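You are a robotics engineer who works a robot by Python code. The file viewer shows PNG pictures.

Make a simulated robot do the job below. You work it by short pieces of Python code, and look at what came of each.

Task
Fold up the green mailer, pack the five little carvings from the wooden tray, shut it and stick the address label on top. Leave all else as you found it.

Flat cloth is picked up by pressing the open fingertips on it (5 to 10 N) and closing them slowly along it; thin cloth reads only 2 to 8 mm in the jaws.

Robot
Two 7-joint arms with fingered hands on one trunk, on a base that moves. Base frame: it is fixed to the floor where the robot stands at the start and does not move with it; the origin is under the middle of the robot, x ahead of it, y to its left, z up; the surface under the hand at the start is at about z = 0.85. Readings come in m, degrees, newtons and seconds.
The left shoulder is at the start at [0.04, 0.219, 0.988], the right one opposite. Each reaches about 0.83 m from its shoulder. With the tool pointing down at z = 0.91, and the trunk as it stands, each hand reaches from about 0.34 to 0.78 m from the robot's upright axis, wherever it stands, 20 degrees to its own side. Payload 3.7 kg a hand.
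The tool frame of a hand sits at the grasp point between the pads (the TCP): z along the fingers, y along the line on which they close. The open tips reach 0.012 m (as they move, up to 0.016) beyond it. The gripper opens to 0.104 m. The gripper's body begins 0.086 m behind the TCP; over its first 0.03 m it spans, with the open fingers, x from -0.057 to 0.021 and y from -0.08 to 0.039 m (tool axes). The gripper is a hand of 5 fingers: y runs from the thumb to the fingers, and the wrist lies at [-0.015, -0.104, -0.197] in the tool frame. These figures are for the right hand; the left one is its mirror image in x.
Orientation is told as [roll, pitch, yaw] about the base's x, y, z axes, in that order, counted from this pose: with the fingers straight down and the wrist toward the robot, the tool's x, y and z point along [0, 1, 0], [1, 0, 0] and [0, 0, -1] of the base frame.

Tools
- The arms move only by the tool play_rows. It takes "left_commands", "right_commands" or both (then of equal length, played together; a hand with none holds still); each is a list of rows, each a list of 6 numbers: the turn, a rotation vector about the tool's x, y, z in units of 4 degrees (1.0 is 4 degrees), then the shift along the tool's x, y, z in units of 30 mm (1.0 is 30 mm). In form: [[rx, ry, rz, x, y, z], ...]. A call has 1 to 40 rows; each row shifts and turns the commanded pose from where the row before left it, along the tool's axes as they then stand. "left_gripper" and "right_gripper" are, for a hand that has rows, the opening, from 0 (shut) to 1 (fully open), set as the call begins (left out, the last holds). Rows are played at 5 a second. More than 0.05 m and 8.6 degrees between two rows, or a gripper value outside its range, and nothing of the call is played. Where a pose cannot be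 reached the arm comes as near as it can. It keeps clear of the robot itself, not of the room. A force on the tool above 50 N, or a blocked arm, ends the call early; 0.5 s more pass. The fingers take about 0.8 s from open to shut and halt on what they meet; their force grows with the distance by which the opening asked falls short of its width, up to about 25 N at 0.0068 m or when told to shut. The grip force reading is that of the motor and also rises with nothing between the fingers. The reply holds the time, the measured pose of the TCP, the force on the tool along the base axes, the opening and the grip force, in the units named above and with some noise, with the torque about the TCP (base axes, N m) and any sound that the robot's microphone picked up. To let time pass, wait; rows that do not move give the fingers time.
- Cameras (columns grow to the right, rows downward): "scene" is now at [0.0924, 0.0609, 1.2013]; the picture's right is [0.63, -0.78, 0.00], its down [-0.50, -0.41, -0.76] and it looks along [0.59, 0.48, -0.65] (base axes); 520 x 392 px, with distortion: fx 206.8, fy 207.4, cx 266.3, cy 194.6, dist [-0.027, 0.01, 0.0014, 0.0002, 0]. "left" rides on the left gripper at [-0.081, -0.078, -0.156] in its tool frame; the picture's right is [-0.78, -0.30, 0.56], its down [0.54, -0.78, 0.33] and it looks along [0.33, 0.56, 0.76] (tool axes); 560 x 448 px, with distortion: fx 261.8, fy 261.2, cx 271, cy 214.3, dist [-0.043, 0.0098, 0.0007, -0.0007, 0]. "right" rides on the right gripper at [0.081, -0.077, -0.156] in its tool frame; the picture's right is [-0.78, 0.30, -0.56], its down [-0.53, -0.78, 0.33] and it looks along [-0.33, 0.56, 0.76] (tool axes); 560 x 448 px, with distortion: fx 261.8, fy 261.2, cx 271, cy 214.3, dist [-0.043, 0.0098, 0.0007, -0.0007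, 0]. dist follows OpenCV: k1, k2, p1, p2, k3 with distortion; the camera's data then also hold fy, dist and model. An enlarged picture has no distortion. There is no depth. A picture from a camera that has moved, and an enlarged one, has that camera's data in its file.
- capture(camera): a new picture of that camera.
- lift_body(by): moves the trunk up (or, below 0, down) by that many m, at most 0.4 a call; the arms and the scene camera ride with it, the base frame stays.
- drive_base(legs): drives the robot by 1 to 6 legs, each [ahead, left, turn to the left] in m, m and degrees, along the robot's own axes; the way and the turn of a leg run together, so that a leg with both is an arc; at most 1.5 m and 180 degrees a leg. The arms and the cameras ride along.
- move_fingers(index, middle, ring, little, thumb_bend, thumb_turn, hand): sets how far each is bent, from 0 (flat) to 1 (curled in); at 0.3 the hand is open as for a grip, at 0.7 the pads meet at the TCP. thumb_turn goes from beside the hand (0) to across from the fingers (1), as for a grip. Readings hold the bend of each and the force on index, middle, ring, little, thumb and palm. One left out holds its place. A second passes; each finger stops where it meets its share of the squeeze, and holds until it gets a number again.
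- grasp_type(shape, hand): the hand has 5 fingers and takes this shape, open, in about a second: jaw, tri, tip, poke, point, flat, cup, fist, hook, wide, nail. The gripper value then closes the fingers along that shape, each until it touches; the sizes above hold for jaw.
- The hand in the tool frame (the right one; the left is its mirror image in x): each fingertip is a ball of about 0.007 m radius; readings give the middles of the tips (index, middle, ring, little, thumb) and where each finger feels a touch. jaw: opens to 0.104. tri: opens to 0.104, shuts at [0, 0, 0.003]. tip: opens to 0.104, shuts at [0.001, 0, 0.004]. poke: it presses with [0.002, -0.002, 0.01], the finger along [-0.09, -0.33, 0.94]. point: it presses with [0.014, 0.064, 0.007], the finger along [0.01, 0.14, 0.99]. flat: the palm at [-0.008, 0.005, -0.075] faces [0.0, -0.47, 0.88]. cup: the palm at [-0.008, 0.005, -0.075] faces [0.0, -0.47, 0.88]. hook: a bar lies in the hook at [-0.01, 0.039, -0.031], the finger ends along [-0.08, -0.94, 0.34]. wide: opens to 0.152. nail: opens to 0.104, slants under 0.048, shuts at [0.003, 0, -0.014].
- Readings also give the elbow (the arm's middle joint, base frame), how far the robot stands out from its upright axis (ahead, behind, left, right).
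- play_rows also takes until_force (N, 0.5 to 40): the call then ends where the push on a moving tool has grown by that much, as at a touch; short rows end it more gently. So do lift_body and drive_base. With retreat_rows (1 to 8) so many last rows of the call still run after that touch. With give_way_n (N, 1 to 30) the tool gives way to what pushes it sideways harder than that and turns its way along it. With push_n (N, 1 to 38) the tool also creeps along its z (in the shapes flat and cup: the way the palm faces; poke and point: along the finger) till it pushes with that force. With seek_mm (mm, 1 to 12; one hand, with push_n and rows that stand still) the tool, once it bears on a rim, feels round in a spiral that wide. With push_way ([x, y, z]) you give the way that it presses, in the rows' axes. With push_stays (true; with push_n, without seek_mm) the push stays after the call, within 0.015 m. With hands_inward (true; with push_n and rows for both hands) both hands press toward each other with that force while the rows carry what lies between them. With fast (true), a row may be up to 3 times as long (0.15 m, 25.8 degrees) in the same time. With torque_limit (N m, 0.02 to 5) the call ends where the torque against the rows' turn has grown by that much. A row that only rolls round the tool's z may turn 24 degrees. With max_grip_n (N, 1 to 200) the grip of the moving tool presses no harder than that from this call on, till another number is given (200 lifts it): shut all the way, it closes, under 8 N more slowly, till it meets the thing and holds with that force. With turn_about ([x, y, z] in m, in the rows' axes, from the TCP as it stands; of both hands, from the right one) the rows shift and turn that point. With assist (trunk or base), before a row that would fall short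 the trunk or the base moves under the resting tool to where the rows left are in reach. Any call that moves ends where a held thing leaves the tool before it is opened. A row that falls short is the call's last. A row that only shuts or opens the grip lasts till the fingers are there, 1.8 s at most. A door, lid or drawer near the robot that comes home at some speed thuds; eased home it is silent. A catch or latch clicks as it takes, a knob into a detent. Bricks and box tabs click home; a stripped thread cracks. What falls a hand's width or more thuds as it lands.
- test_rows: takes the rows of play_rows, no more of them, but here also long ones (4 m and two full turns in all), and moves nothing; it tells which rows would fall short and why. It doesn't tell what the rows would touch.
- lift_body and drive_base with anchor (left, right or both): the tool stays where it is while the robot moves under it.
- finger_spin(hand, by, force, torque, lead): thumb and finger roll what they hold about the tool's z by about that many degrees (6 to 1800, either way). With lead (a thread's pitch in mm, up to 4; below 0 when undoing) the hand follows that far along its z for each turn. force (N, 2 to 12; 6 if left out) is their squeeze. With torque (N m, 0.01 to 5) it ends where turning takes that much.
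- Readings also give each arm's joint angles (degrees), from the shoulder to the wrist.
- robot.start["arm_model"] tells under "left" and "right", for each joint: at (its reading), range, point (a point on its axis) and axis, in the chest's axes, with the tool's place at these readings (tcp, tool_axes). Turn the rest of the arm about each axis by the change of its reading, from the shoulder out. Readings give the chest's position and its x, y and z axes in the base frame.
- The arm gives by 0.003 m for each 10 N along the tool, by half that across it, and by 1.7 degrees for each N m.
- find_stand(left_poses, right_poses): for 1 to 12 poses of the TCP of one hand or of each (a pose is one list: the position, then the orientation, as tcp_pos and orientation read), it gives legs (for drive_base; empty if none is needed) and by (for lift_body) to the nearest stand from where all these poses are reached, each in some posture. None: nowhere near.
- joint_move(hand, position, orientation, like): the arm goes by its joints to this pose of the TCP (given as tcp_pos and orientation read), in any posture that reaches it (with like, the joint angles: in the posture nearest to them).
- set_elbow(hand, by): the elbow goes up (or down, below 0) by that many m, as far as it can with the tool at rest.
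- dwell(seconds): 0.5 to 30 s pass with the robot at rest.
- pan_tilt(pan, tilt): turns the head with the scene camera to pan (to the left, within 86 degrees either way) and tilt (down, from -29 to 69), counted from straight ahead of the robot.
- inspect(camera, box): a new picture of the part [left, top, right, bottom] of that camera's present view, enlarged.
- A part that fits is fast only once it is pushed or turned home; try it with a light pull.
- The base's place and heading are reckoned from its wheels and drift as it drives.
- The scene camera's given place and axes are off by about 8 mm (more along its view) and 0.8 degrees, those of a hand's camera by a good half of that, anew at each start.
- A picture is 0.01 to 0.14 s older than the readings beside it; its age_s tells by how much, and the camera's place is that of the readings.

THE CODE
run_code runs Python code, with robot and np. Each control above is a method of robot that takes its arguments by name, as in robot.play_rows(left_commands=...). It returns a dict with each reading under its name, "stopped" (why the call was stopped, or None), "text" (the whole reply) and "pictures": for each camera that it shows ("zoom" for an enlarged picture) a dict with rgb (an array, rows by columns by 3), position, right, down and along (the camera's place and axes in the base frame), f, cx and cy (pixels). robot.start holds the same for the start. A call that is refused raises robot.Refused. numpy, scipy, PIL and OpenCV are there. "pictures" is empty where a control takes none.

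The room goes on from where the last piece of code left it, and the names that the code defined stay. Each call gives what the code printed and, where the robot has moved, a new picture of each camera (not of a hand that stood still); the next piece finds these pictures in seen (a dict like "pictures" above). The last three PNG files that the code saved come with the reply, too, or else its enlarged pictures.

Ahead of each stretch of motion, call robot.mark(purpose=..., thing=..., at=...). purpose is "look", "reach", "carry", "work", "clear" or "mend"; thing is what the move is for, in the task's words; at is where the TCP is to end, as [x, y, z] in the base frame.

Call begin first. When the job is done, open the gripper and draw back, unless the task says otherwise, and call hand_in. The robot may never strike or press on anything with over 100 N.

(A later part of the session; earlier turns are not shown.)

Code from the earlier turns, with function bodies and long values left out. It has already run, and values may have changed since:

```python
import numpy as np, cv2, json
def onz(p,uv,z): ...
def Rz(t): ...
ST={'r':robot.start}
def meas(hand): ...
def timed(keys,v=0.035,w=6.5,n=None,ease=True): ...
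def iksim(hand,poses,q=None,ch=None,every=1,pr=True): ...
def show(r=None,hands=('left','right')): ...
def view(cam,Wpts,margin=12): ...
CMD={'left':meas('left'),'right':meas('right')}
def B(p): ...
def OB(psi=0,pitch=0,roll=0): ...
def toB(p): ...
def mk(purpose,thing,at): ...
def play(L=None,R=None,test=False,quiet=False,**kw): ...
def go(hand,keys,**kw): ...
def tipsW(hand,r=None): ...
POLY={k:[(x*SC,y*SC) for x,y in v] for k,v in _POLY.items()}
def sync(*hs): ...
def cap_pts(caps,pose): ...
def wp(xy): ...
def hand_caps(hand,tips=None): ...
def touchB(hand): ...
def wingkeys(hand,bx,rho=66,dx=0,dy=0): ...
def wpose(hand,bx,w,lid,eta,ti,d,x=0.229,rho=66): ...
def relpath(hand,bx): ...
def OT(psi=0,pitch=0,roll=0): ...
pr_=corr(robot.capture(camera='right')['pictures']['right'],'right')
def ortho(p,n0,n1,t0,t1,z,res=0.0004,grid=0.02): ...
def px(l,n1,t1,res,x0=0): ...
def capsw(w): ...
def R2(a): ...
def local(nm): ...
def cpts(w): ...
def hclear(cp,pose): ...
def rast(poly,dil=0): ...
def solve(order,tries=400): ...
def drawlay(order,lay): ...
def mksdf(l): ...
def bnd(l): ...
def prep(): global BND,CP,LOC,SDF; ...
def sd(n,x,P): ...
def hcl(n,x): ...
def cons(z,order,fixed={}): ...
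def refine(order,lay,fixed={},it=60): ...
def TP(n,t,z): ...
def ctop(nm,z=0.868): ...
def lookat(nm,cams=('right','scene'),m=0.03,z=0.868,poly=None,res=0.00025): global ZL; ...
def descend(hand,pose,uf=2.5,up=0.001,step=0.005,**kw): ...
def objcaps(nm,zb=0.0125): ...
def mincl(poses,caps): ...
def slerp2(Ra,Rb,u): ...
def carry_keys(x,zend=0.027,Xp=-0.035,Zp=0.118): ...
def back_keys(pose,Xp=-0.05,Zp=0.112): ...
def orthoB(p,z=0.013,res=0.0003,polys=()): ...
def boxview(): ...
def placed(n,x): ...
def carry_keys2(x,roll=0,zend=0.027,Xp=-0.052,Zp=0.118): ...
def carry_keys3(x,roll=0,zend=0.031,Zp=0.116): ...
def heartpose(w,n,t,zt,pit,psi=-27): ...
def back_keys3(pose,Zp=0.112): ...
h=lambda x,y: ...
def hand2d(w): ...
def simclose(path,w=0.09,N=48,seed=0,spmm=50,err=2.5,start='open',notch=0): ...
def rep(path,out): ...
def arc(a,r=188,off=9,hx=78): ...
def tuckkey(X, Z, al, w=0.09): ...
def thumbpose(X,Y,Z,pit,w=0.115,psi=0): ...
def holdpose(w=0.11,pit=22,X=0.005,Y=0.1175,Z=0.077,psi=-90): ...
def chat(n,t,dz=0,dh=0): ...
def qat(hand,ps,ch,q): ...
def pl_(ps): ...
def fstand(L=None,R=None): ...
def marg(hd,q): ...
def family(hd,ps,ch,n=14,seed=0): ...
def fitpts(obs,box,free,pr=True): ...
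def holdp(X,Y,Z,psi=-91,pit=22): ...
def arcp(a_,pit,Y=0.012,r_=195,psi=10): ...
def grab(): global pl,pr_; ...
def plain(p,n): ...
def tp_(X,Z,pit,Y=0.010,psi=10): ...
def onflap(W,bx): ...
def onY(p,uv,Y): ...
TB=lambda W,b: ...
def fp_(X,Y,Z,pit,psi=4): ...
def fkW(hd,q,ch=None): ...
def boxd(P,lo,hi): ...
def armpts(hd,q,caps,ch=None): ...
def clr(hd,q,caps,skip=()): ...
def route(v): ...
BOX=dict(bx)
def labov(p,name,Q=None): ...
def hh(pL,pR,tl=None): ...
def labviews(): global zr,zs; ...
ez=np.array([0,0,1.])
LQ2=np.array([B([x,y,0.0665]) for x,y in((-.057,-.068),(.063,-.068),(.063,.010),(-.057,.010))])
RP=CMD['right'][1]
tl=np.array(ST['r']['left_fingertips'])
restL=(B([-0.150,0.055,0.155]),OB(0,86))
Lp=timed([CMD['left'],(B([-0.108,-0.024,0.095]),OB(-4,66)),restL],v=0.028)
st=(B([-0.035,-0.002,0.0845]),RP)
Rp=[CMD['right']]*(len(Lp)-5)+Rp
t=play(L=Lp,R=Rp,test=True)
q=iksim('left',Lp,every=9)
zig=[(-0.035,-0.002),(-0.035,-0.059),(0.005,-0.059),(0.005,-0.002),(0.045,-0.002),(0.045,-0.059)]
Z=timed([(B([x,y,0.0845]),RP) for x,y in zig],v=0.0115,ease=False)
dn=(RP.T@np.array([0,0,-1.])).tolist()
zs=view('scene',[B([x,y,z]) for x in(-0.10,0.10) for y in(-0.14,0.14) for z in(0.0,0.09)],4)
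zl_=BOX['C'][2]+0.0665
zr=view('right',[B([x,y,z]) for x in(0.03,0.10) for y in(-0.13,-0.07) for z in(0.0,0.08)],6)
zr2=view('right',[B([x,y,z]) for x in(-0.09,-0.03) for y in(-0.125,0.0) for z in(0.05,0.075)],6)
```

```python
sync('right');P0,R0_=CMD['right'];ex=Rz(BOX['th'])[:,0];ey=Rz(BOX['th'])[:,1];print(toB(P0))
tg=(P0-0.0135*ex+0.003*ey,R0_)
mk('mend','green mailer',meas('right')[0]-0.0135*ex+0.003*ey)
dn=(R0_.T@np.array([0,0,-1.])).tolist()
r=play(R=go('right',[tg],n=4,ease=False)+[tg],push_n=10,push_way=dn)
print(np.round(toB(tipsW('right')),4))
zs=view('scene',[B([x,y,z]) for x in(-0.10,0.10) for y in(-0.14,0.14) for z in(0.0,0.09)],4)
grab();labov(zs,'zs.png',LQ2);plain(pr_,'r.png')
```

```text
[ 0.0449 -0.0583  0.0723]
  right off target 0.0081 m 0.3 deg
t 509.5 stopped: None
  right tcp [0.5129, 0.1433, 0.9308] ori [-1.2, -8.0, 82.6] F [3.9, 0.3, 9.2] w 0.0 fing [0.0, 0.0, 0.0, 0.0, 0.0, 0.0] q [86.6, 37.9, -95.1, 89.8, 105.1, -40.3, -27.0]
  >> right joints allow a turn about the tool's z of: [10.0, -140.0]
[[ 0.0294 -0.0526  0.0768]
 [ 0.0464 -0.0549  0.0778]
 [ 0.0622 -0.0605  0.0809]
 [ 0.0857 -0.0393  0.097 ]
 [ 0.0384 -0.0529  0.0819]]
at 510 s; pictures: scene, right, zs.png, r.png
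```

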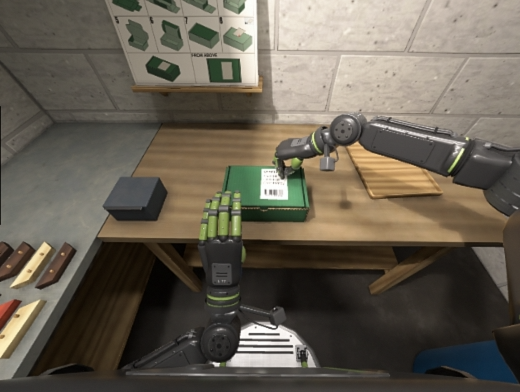

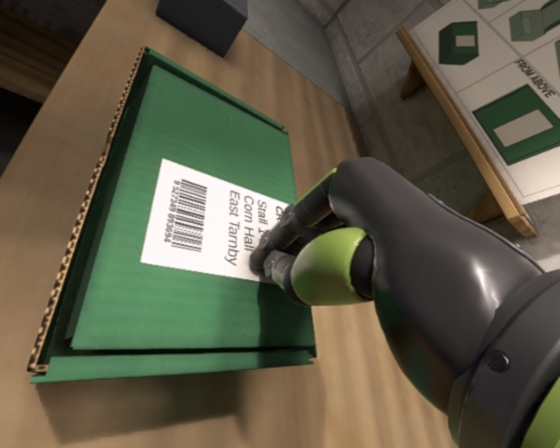

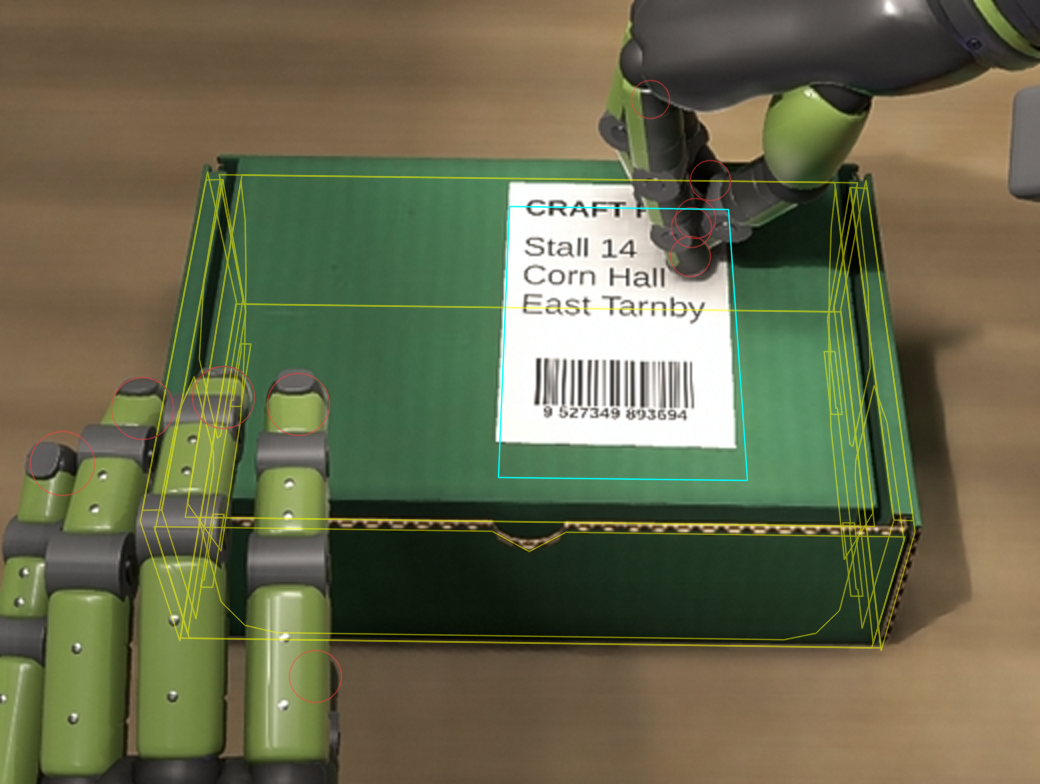

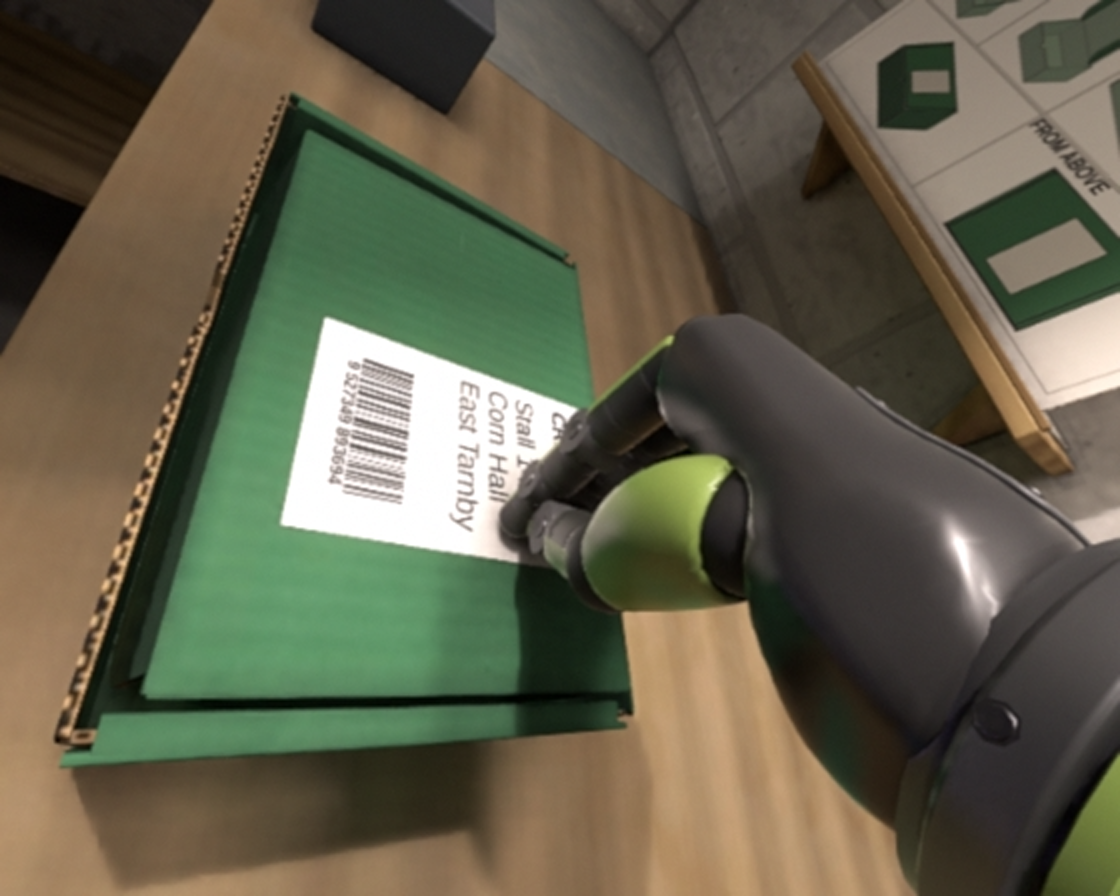

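```python
zr=view('right',[B([x,y,z]) for x in(-0.085,0.09) for y in(-0.125,0.125) for z in(0.06,0.072)],3);plain(zr,'zr.png')
zs=view('scene',[B([x,y,z]) for x in(-0.085,0.095) for y in(-0.125,0.05) for z in(0.03,0.075)],2);plain(zs,'zs.png')
zl=view('left',[B([x,y,z]) for x in(-0.085,0.09) for y in(-0.125,0.125) for z in(0.04,0.072)],3);plain(zl,'zl.png')
for k in POLY: print(k,np.round(POLY[k],4).tolist())
```

```text
base [[-0.0758, -0.1179], [0.0758, -0.1179], [0.0758, 0.1179], [-0.0758, 0.1179]]
F [[-0.0758, -0.1148], [-0.0758, 0.1148], [-0.1445, 0.1148], [-0.1445, 0.0113], [-0.1332, 0.0], [-0.1445, -0.0113], [-0.1445, -0.1148]]
B [[0.0758, -0.1148], [0.0758, 0.1148], [0.145, 0.1148], [0.145, -0.1148]]
Lid [[0.145, -0.1066], [0.145, 0.1066], [0.2931, 0.1066], [0.2931, -0.1066]]
Flap [[0.2931, -0.1025], [0.2931, 0.1025], [0.3382, 0.1015], [0.3516, 0.0953], [0.3557, 0.0851], [0.3557, -0.0851], [0.3516, -0.0953], [0.3382, -0.1015]]
BL [[0.0789, 0.1148], [0.0789, 0.1824], [0.083, 0.1865], [0.1271, 0.1865], [0.1394, 0.1619], [0.1425, 0.1148]]
FL [[-0.0789, 0.1148], [-0.0789, 0.1824], [-0.083, 0.1865], [-0.1271, 0.1865], [-0.1394, 0.1619], [-0.1425, 0.1148]]
WL [[0.1481, 0.1066], [0.1517, 0.123], [0.164, 0.1384], [0.1845, 0.1548], [0.2096, 0.1671], [0.2665, 0.1671], [0.288, 0.1066]]
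SL [[-0.0769, 0.1179], [-0.0769, 0.1874], [0.0769, 0.1874], [0.0769, 0.1179]]
TL [[-0.0728, 0.1874], [-0.0728, 0.1934], [0.0728, 0.1934], [0.0728, 0.1874]]
IL [[-0.0728, 0.1934], [-0.0697, 0.2607], [-0.0543, 0.2607], [-0.0523, 0.2634], [-0.0277, 0.2634], [-0.0256, 0.2607], [0.0256, 0.2607], [0.0277, 0.2634], [0.0523, 0.2634], [0.0543, 0.2607], [0.0697, 0.2607], [0.0728, 0.1934]]
BR [[0.0789, -0.1148], [0.0789, -0.1824], [0.083, -0.1865], [0.1271, -0.1865], [0.1394, -0.1619], [0.1425, -0.1148]]
FR [[-0.0789, -0.1148], [-0.0789, -0.1824], [-0.083, -0.1865], [-0.1271, -0.1865], [-0.1394, -0.1619], [-0.1425, -0.1148]]
WR [[0.1481, -0.1066], [0.1517, -0.123], [0.164, -0.1384], [0.1845, -0.1548], [0.2096, -0.1671], [0.2665, -0.1671], [0.288, -0.1066]]
SR [[-0.0769, -0.1179], [-0.0769, -0.1874], [0.0769, -0.1874], [0.0769, -0.1179]]
TR [[-0.0728, -0.1874], [-0.0728, -0.1934], [0.0728, -0.1934], [0.0728, -0.1874]]
IR [[-0.0728, -0.1934], [-0.0697, -0.2607], [-0.0543, -0.2607], [-0.0523, -0.2634], [-0.0277, -0.2634], [-0.0256, -0.2607], [0.0256, -0.2607], [0.0277, -0.2634], [0.0523, -0.2634], [0.0543, -0.2607], [0.0697, -0.2607], [0.0728, -0.1934]]
at 510 s; pictures: zr.png, zs.png, zl.png
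```

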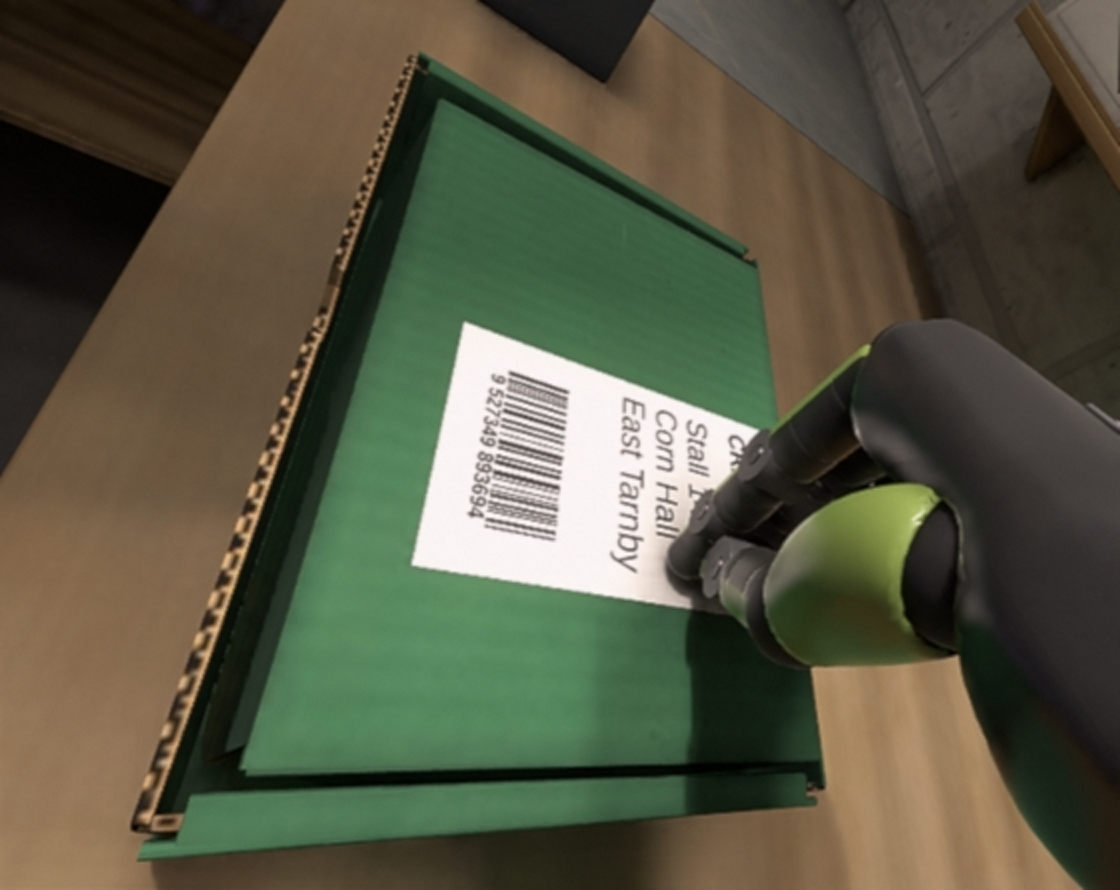

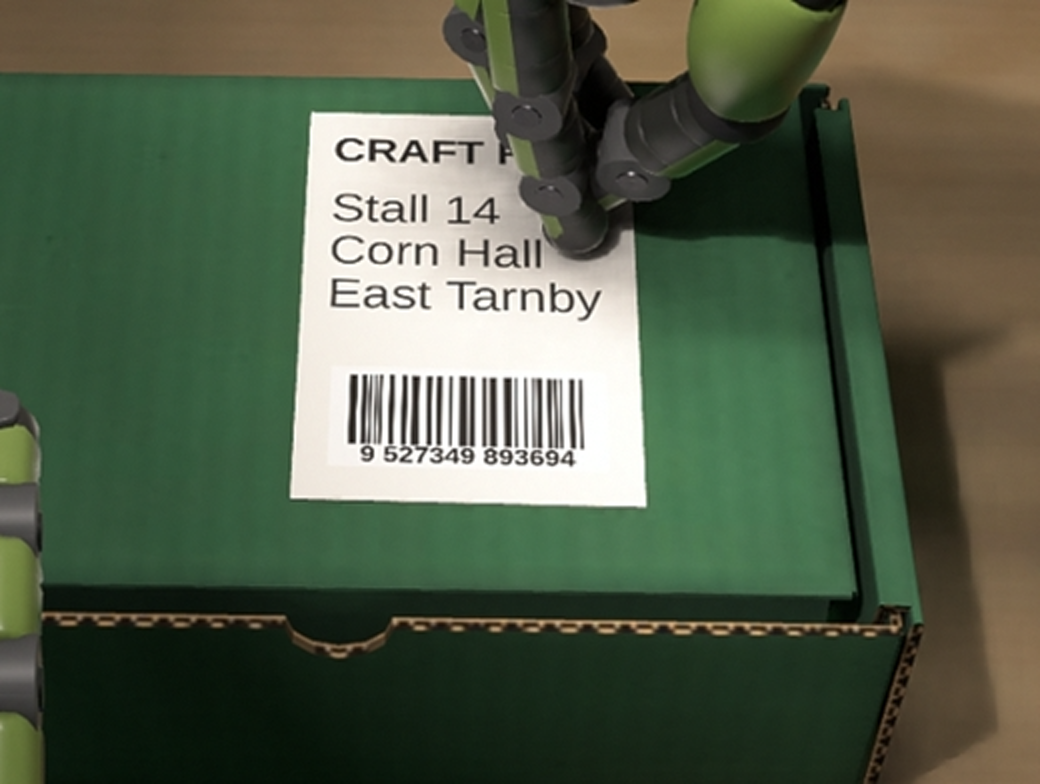

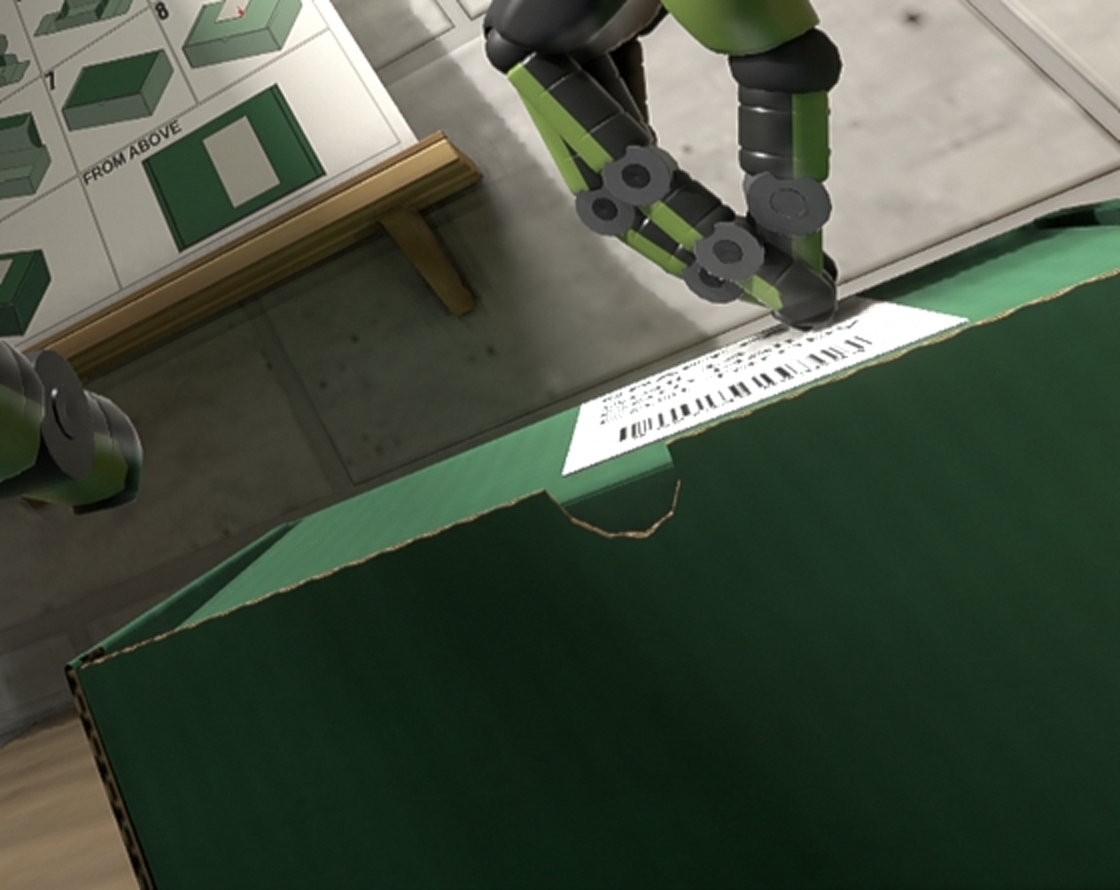

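```python
sync('right');Pm,Rm=meas('right');Rc=CMD['right'][1]
u1=(Pm+0.003*ez,Rc);hovR=(B([0.104,-0.012,0.100]),Rc)
Rp=timed([CMD['right'],u1],n=2,ease=False)+timed([u1,(B([0.05,-0.048,0.100]),Rc),hovR],n=5)
mk('mend','green mailer',B([0.09,-0.01,0.064]))
r=play(R=Rp)
zs=view('scene',[B([x,y,z]) for x in(-0.10,0.11) for y in(-0.14,0.14) for z in(0.0,0.09)],4)
grab();labov(zs,'zs.png',LQ2);plain(pr_,'r.png')
```

```text
right off target 0.0018 m 0.9 deg
t 511.6 stopped: None
  right tcp [0.5718, 0.2012, 0.952] ori [-0.6, -7.3, 82.7] F [-0.3, 0.6, 0.4] w 0.0 fing [0.0, 0.0, 0.0, 0.1, 0.1, 0.1] q [86.2, 22.5, -89.5, 65.5, 111.3, -48.9, -36.6]
  >> right joints allow a turn about the tool's z of: [160.0, -40.0]
at 512 s; pictures: scene, right, zs.png, r.png
```

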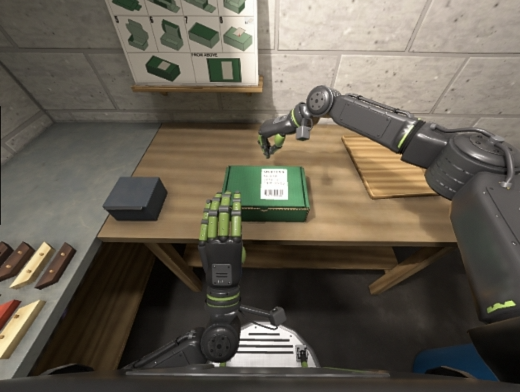

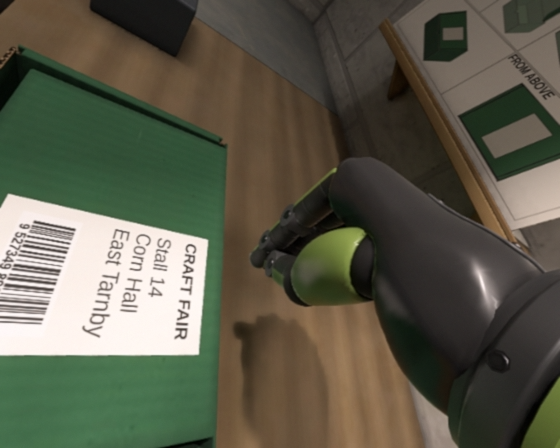

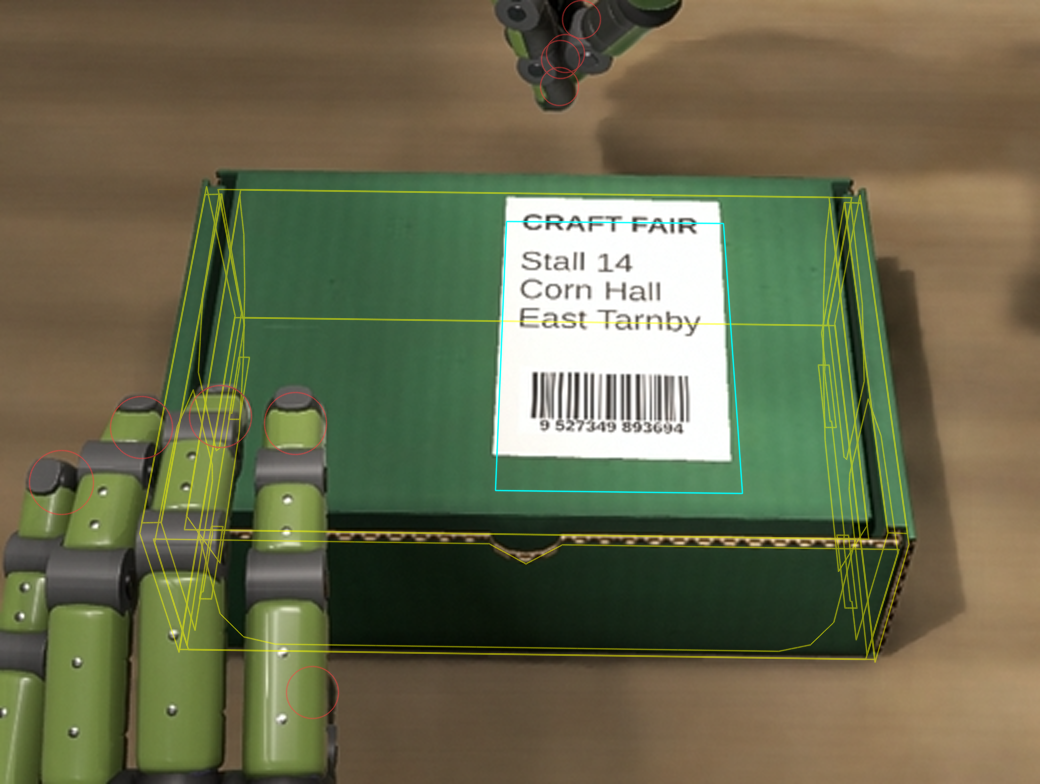

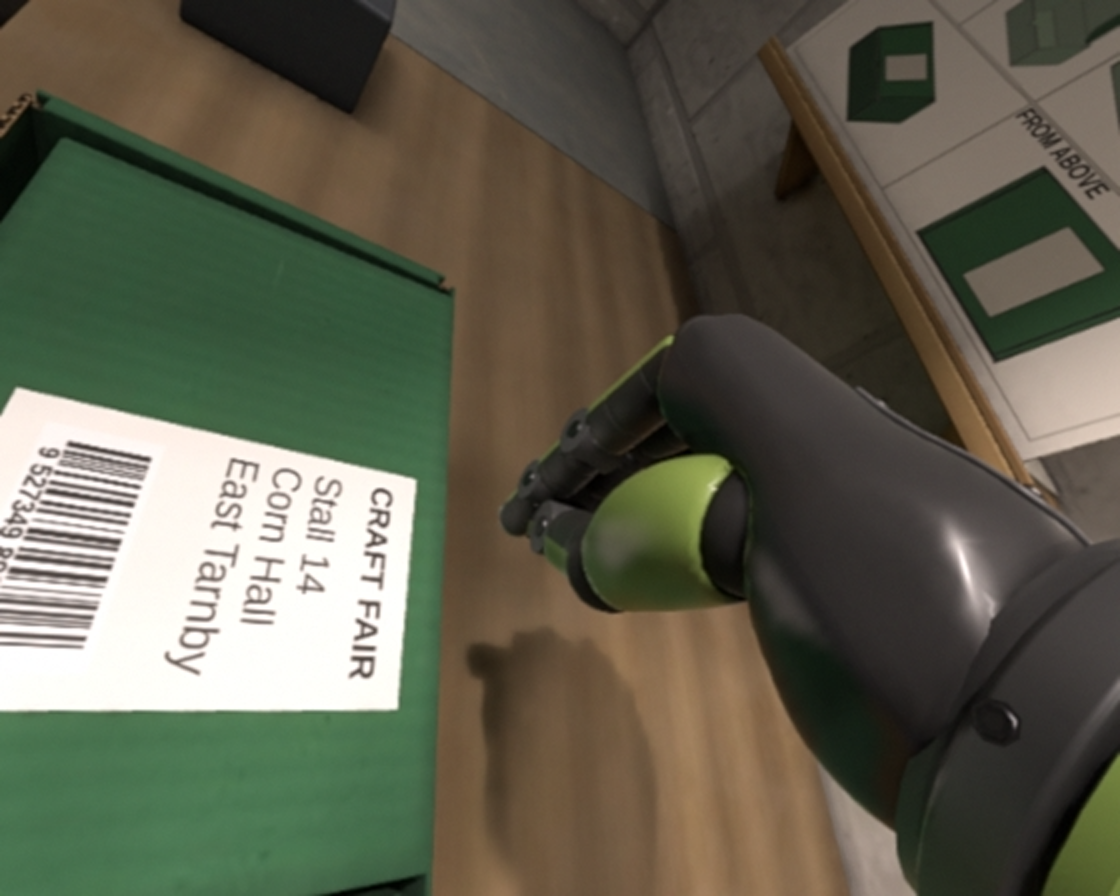

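```python
tlf=np.array(ST['r']['left_fingertips']);print(tlf)
RLb=OB(0,84)
thb=B([-0.0868,-0.026,0.059]);Pb=thb-RLb@tlf[4];print(toB(Pb))
Lp=timed([CMD['left'],(Pb-0.022*ex+0.003*ez,RLb)],v=0.026)+timed([(Pb-0.022*ex+0.003*ez,RLb),(Pb,RLb)],n=3,ease=False)
Rc=CMD['right'][1]
dnR=(B([0.105,-0.028,0.066]),Rc)
Rp=timed([CMD['right'],(B([0.107,-0.022,0.085]),Rc),dnR],n=5)
endR=(B([0.084,-0.028,0.066]),Rc)
play(L=Lp,R=Rp+[endR],test=True);q=iksim('left',Lp,every=3);print(clr('left',q,hand_caps('left')));mincl(Lp,hand_caps('left'))
BOX2=dict(BOX);mincl(Rp,hand_caps('right'));print(hh(Lp[-1],endR))
W,rad,nm=cap_pts(hand_caps('right'),dnR);Qb=np.array([toB(w) for w in W]);m=Qb[:,2]<0.085;j=np.argmin(Qb[m,0]-rad[m]);print(np.array(nm)[m][j],Qb[m][j],rad[m][j])
```

```text
[[-0.0055  0.0515  0.0033]
 [ 0.0112  0.0529  0.0039]
 [ 0.0282  0.0536 -0.0004]
 [ 0.0428  0.0532 -0.0164]
 [ 0.     -0.0542  0.0029]]
[-0.084  -0.026   0.1132]
TEST 9 rows: every row is in reach
left fingertips at the last pose, as now bent (base frame): [[0.402, 0.142, 1.016], [0.398, 0.158, 1.017], [0.391, 0.174, 1.018], [0.371, 0.185, 1.019], [0.389, 0.145, 0.911]]
right fingertips at the last pose, as now bent (base frame): [[0.549, 0.181, 0.914], [0.567, 0.182, 0.914], [0.582, 0.18, 0.918], [0.602, 0.206, 0.934], [0.558, 0.182, 0.918]]
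0 [ -8.  22. -59. 126.  64.  60. -85.] err 0.000 elbow [-0.08  0.39  0.87]
3 [ -6.  12. -58. 115.  61.  57. -83.] err 0.000 elbow [-0.06  0.34  0.85]
6 [ -4.   7. -56. 108.  60.  56. -81.] err 0.000 elbow [-0.04  0.32  0.85]
8 [ -2.   6. -55. 106.  60.  55. -80.] err 0.000 elbow [-0.03  0.31  0.85]
{'disp': 0.26741222331099346, 'table': 0.05100194628106903, 'counter': 0.17273449326711696, 'boats': 0.21273241650790026, 'box': -0.008}
3:33 4:24 5:20 6:12 7:5(F/thumb3) 8:-2(F/thumb3)
0:27 1:23 2:18 3:16 4:15
(np.float64(0.063), 'index3', 'camera')
thumbIP [ 0.0986 -0.0355  0.0847] 0.009
at 512 s; pictures: scene
```

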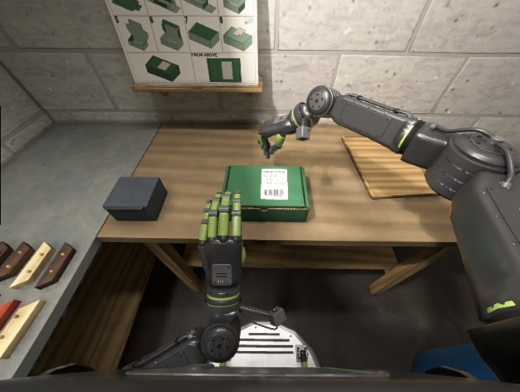

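```python
Pb2=Pb-0.0015*ex
Lp=timed([CMD['left'],(Pb2-0.020*ex+0.003*ez,RLb)],v=0.028)+timed([(Pb2-0.020*ex+0.003*ez,RLb),(Pb2,RLb)],n=3,ease=False)
dnR=(B([0.107,-0.028,0.066]),Rc)
Rp=timed([CMD['right'],(B([0.108,-0.022,0.085]),Rc),dnR],n=6)
mk('mend','green mailer',B([0.088,-0.028,0.066]))
r=play(L=Lp,R=Rp)
r=play(R=go('right',[endR],n=7,ease=False),until_force=5);show(r,['left']);print(toB(meas('right')[0]),toB(meas('left')[0]),touchB('left'),touchB('right'))
zs=view('scene',[B([x,y,z]) for x in(-0.10,0.11) for y in(-0.14,0.14) for z in(0.0,0.09)],4)
grab();labov(zs,'zs.png',LQ2);plain(pr_,'r.png')
```

```text
left off target 0.0012 m 0.3 deg
  right off target 0.0005 m 0.9 deg
t 513.6 stopped: None
  left tcp [0.39, 0.1458, 0.9651] ori [0.7, -83.7, 11.6] F [0.9, 0.1, 0.6] w 0.0907 fing [0.0, 0.0, 0.1, 0.1, 0.1, 0.0] q [1.7, 8.2, -59.8, 106.1, 65.5, 59.7, -83.2]
  right tcp [0.5774, 0.1846, 0.9167] ori [-0.6, -7.4, 82.7] F [0.3, -0.6, 0.7] w 0.0 fing [0.0, 0.0, 0.0, 0.1, 0.1, 0.0] q [82.0, 23.9, -88.6, 64.5, 110.9, -47.6, -40.8]
  >> left joints allow a turn about the tool's z of: [70.0, -40.0]
  >> right joints allow a turn about the tool's z of: [20.0, -40.0]
  right off target 0.0020 m 0.8 deg
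t 515.4 stopped: None
  right tcp [0.5568, 0.1801, 0.9161] ori [-0.7, -7.4, 82.6] F [3.3, 0.4, -0.2] w 0.0 fing [0.1, 0.0, 0.0, 0.0, 0.0, 0.0] q [83.7, 27.3, -92.2, 72.4, 109.8, -43.9, -35.8]
  >> right joints allow a turn about the tool's z of: [20.0, -50.0]
t 515.4 stopped: None
  left tcp [0.3883, 0.1448, 0.9636] ori [1.0, -83.5, 11.5] F [-3.7, -0.3, 0.5] w 0.0898 fing [0.1, 0.0, 0.1, 0.1, 2.9, 0.0] q [1.4, 8.3, -59.8, 106.6, 65.8, 59.5, -83.7]
  >> right joints allow a turn about the tool's z of: [20.0, -50.0]
[ 0.0857 -0.0281  0.0649] [-0.0864 -0.0267  0.1124] [None, None, None, None, [-0.083, -0.0262, 0.0579]] []
at 515 s; pictures: scene, right, left, zs.png, r.png
```

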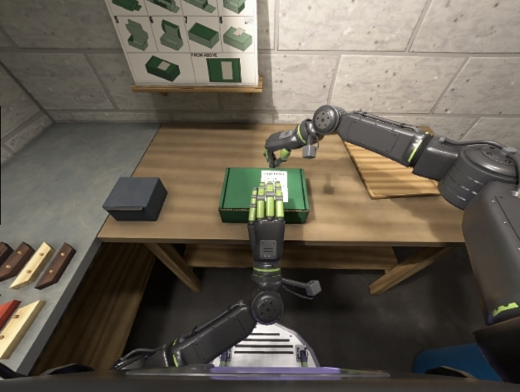

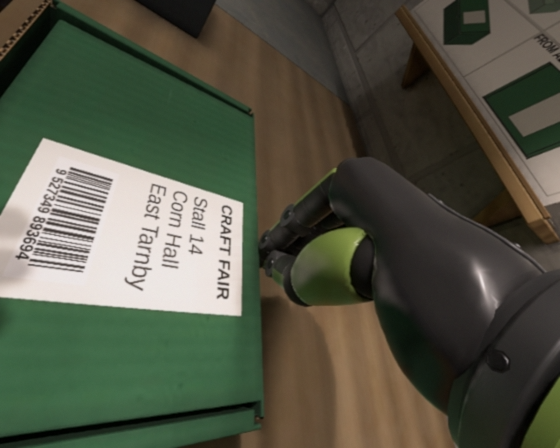

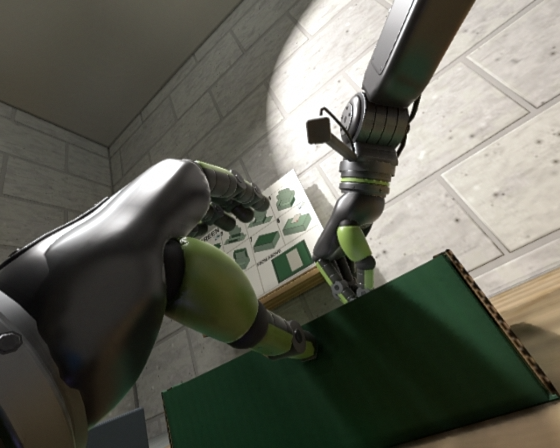

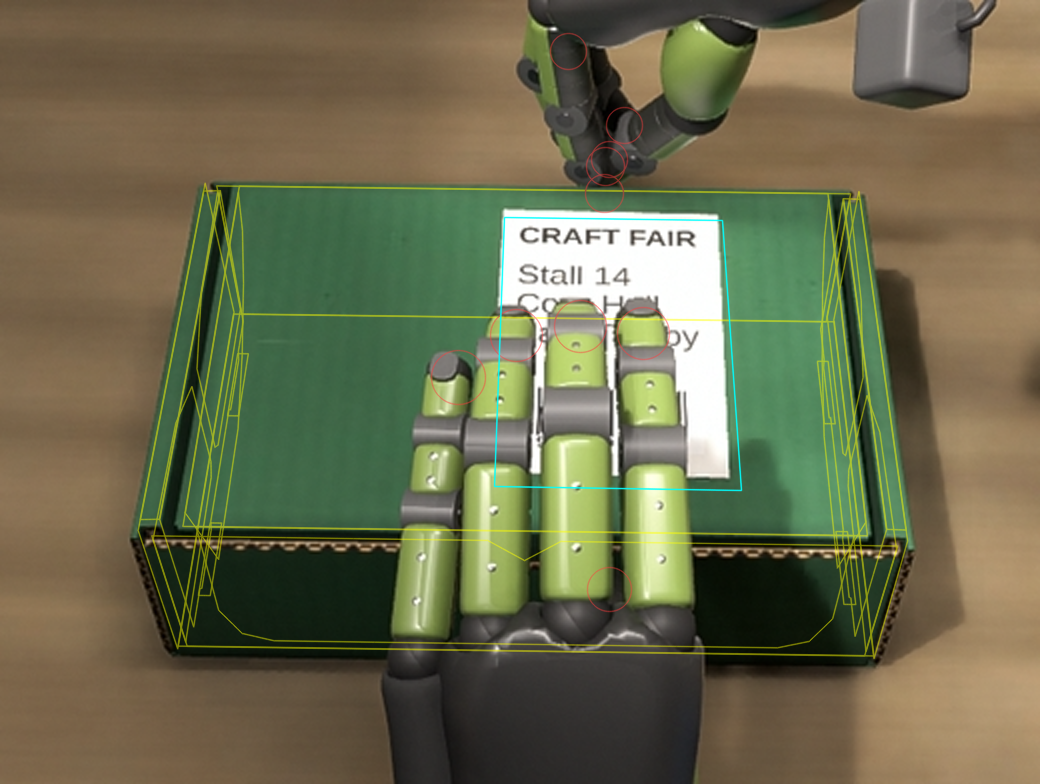

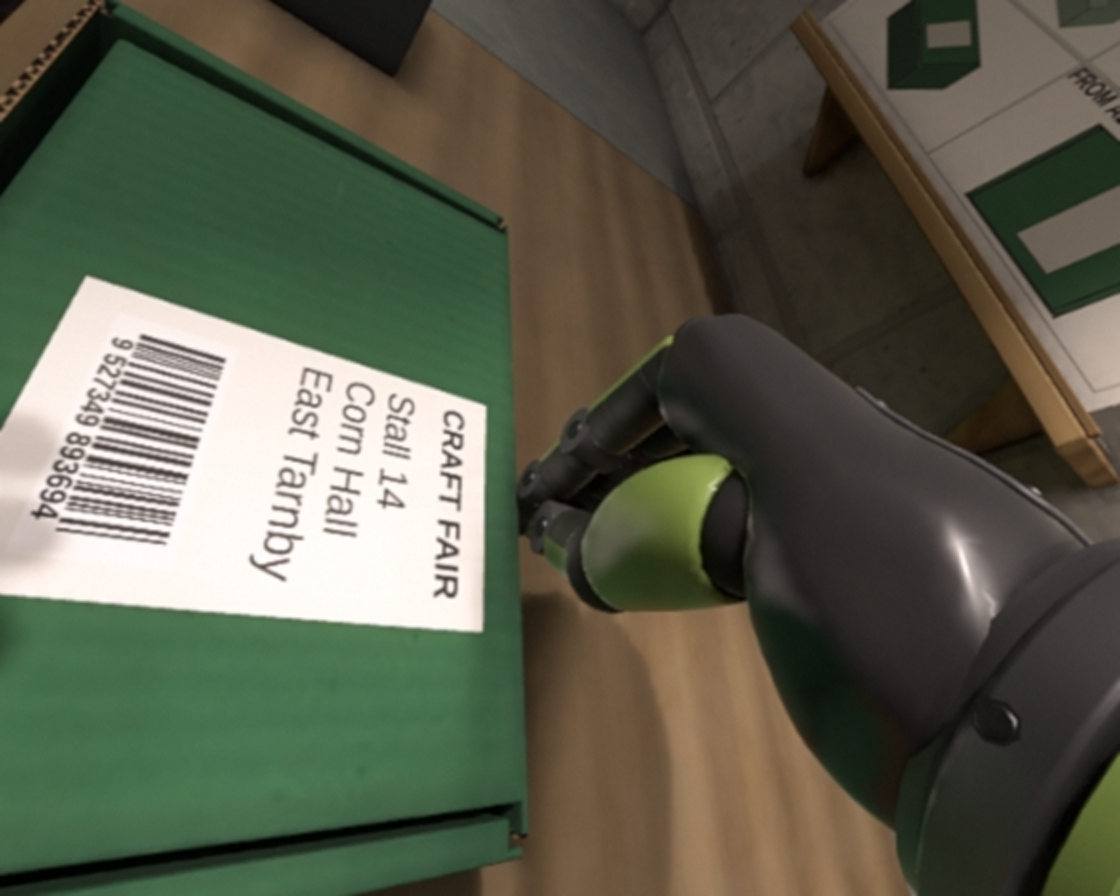

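```python
endR2=(B([0.075,-0.028,0.066]),Rc)
mk('mend','green mailer',endR2[0])
r=play(R=go('right',[endR2],n=4,ease=False),until_force=5);show(r,['left']);print(toB(meas('right')[0]),toB(meas('left')[0]),touchB('left'))
zs=view('scene',[B([x,y,z]) for x in(-0.10,0.11) for y in(-0.14,0.14) for z in(0.0,0.09)],4)
grab();plain(zs,'zs.png');plain(pr_,'r.png')
```

```text
right off target 0.0031 m 0.4 deg
t 516.6 stopped: None
  right tcp [0.5493, 0.1785, 0.9173] ori [-0.9, -7.7, 82.5] F [6.1, 2.1, -0.8] w 0.0 fing [0.0, 0.0, 0.1, 0.1, 0.1, 0.0] q [84.0, 28.5, -92.8, 75.3, 108.5, -42.8, -33.6]
  >> right joints allow a turn about the tool's z of: [10.0, -60.0]
t 516.6 stopped: None
  left tcp [0.3869, 0.1454, 0.9637] ori [0.7, -83.4, 11.5] F [-5.8, -0.5, 0.6] w 0.0906 fing [0.0, 0.0, 0.0, 0.0, 6.1, 0.0] q [1.2, 8.2, -59.8, 106.9, 65.9, 59.3, -83.9]
  >> right joints allow a turn about the tool's z of: [10.0, -60.0]
[ 0.0781 -0.028   0.0661] [-0.0877 -0.0258  0.1125] [None, None, None, None, [-0.0854, -0.0259, 0.0572]]
at 517 s; pictures: scene, right, zs.png, r.png
```

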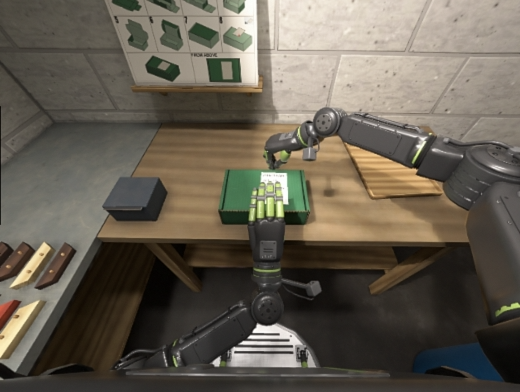

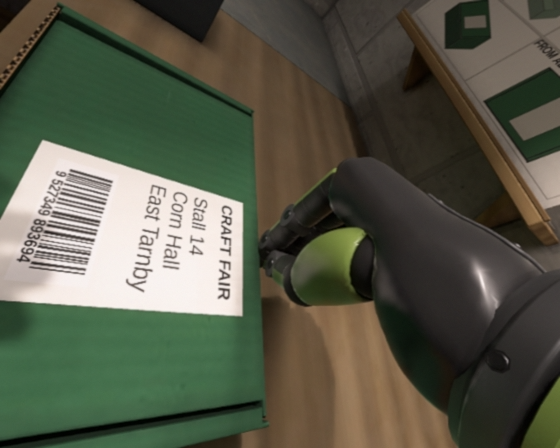

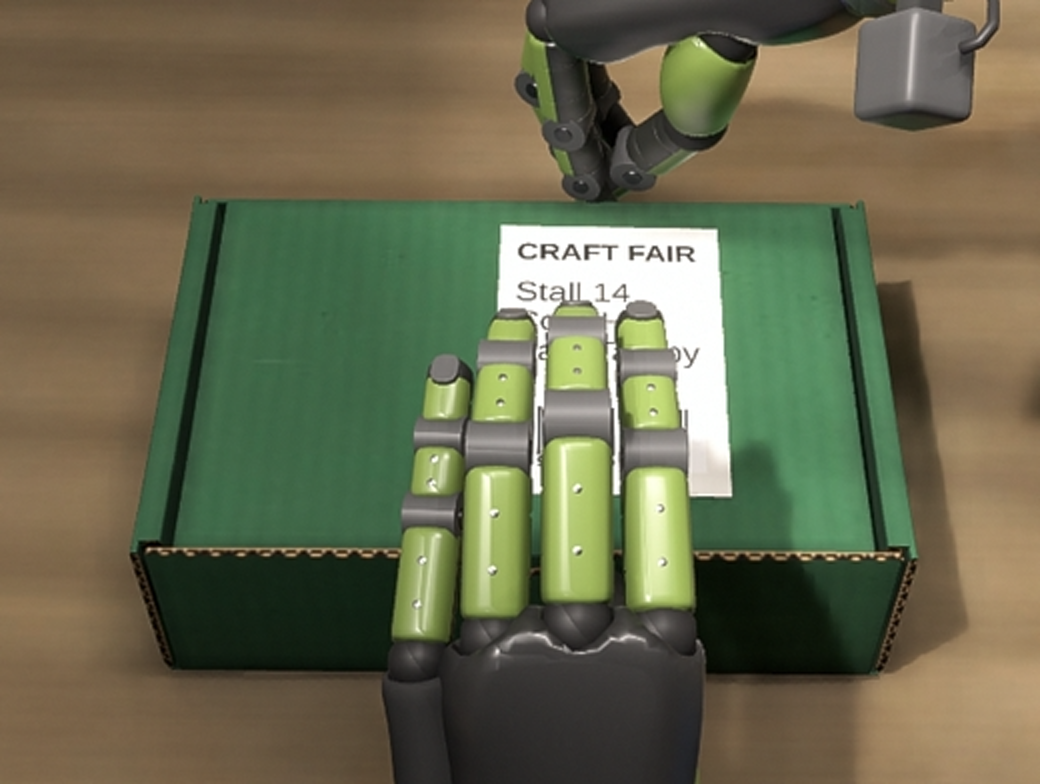

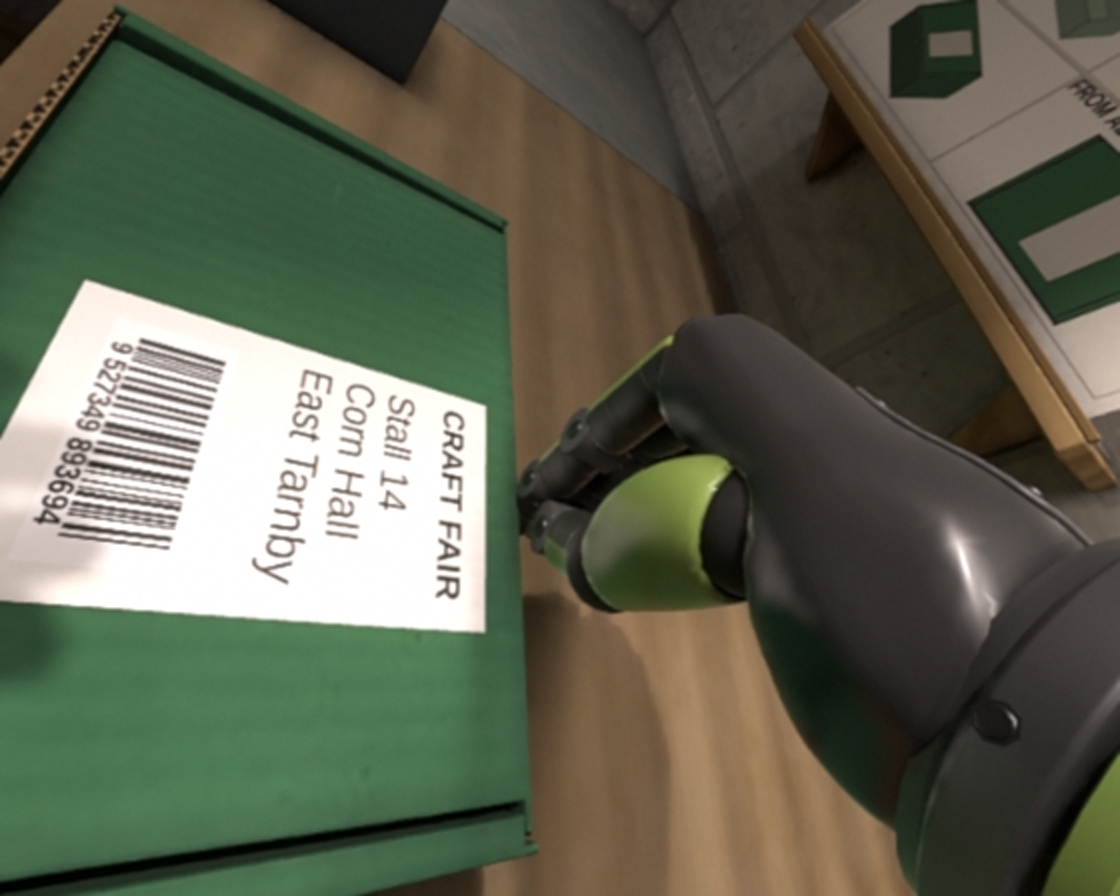

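```python
sync();print(toB(CMD['left'][0]),toB(CMD['right'][0]))
La=(CMD['left'][0]-0.016*ex,CMD['left'][1]);Ra=(B([0.094,-0.030,0.070]),Rc)
mk('clear','green mailer',Ra[0])
r=play(L=go('left',[(CMD['left'][0]-0.002*ex,CMD['left'][1])],n=2,ease=False)+timed([(CMD['left'][0]-0.002*ex,CMD['left'][1]),La],n=2,ease=False),
       R=go('right',[(B([0.082,-0.028,0.066]),Rc)],n=2,ease=False)+timed([(B([0.082,-0.028,0.066]),Rc),Ra],n=2,ease=False))
zs=view('scene',[B([x,y,z]) for x in(-0.10,0.11) for y in(-0.14,0.14) for z in(0.0,0.09)],4)
grab();plain(zs,'zs.png');plain(pr_,'r.png')
```

```text
[-0.0853 -0.0265  0.1136] [ 0.0746 -0.0279  0.0647]
  left off target 0.0022 m 0.4 deg
  right off target 0.0010 m 0.5 deg
t 517.9 stopped: None
  left tcp [0.3744, 0.1435, 0.9637] ori [0.9, -83.8, 11.5] F [-0.6, -0.4, 0.2] w 0.0899 fing [0.1, 0.0, 0.0, 0.0, 0.1, 0.0] q [-0.3, 8.9, -60.8, 107.8, 64.1, 60.4, -83.8]
  right tcp [0.5659, 0.1807, 0.921] ori [-1.0, -7.7, 82.9] F [1.1, 0.1, -0.4] w 0.0 fing [0.1, 0.1, 0.1, 0.1, 0.0, 0.0] q [83.4, 26.3, -90.6, 69.8, 110.4, -45.5, -37.7]
  >> left joints allow a turn about the tool's z of: [50.0, -50.0]
  >> right joints allow a turn about the tool's z of: [20.0, -40.0]
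at 518 s; pictures: scene, right, left, zs.png, r.png
```

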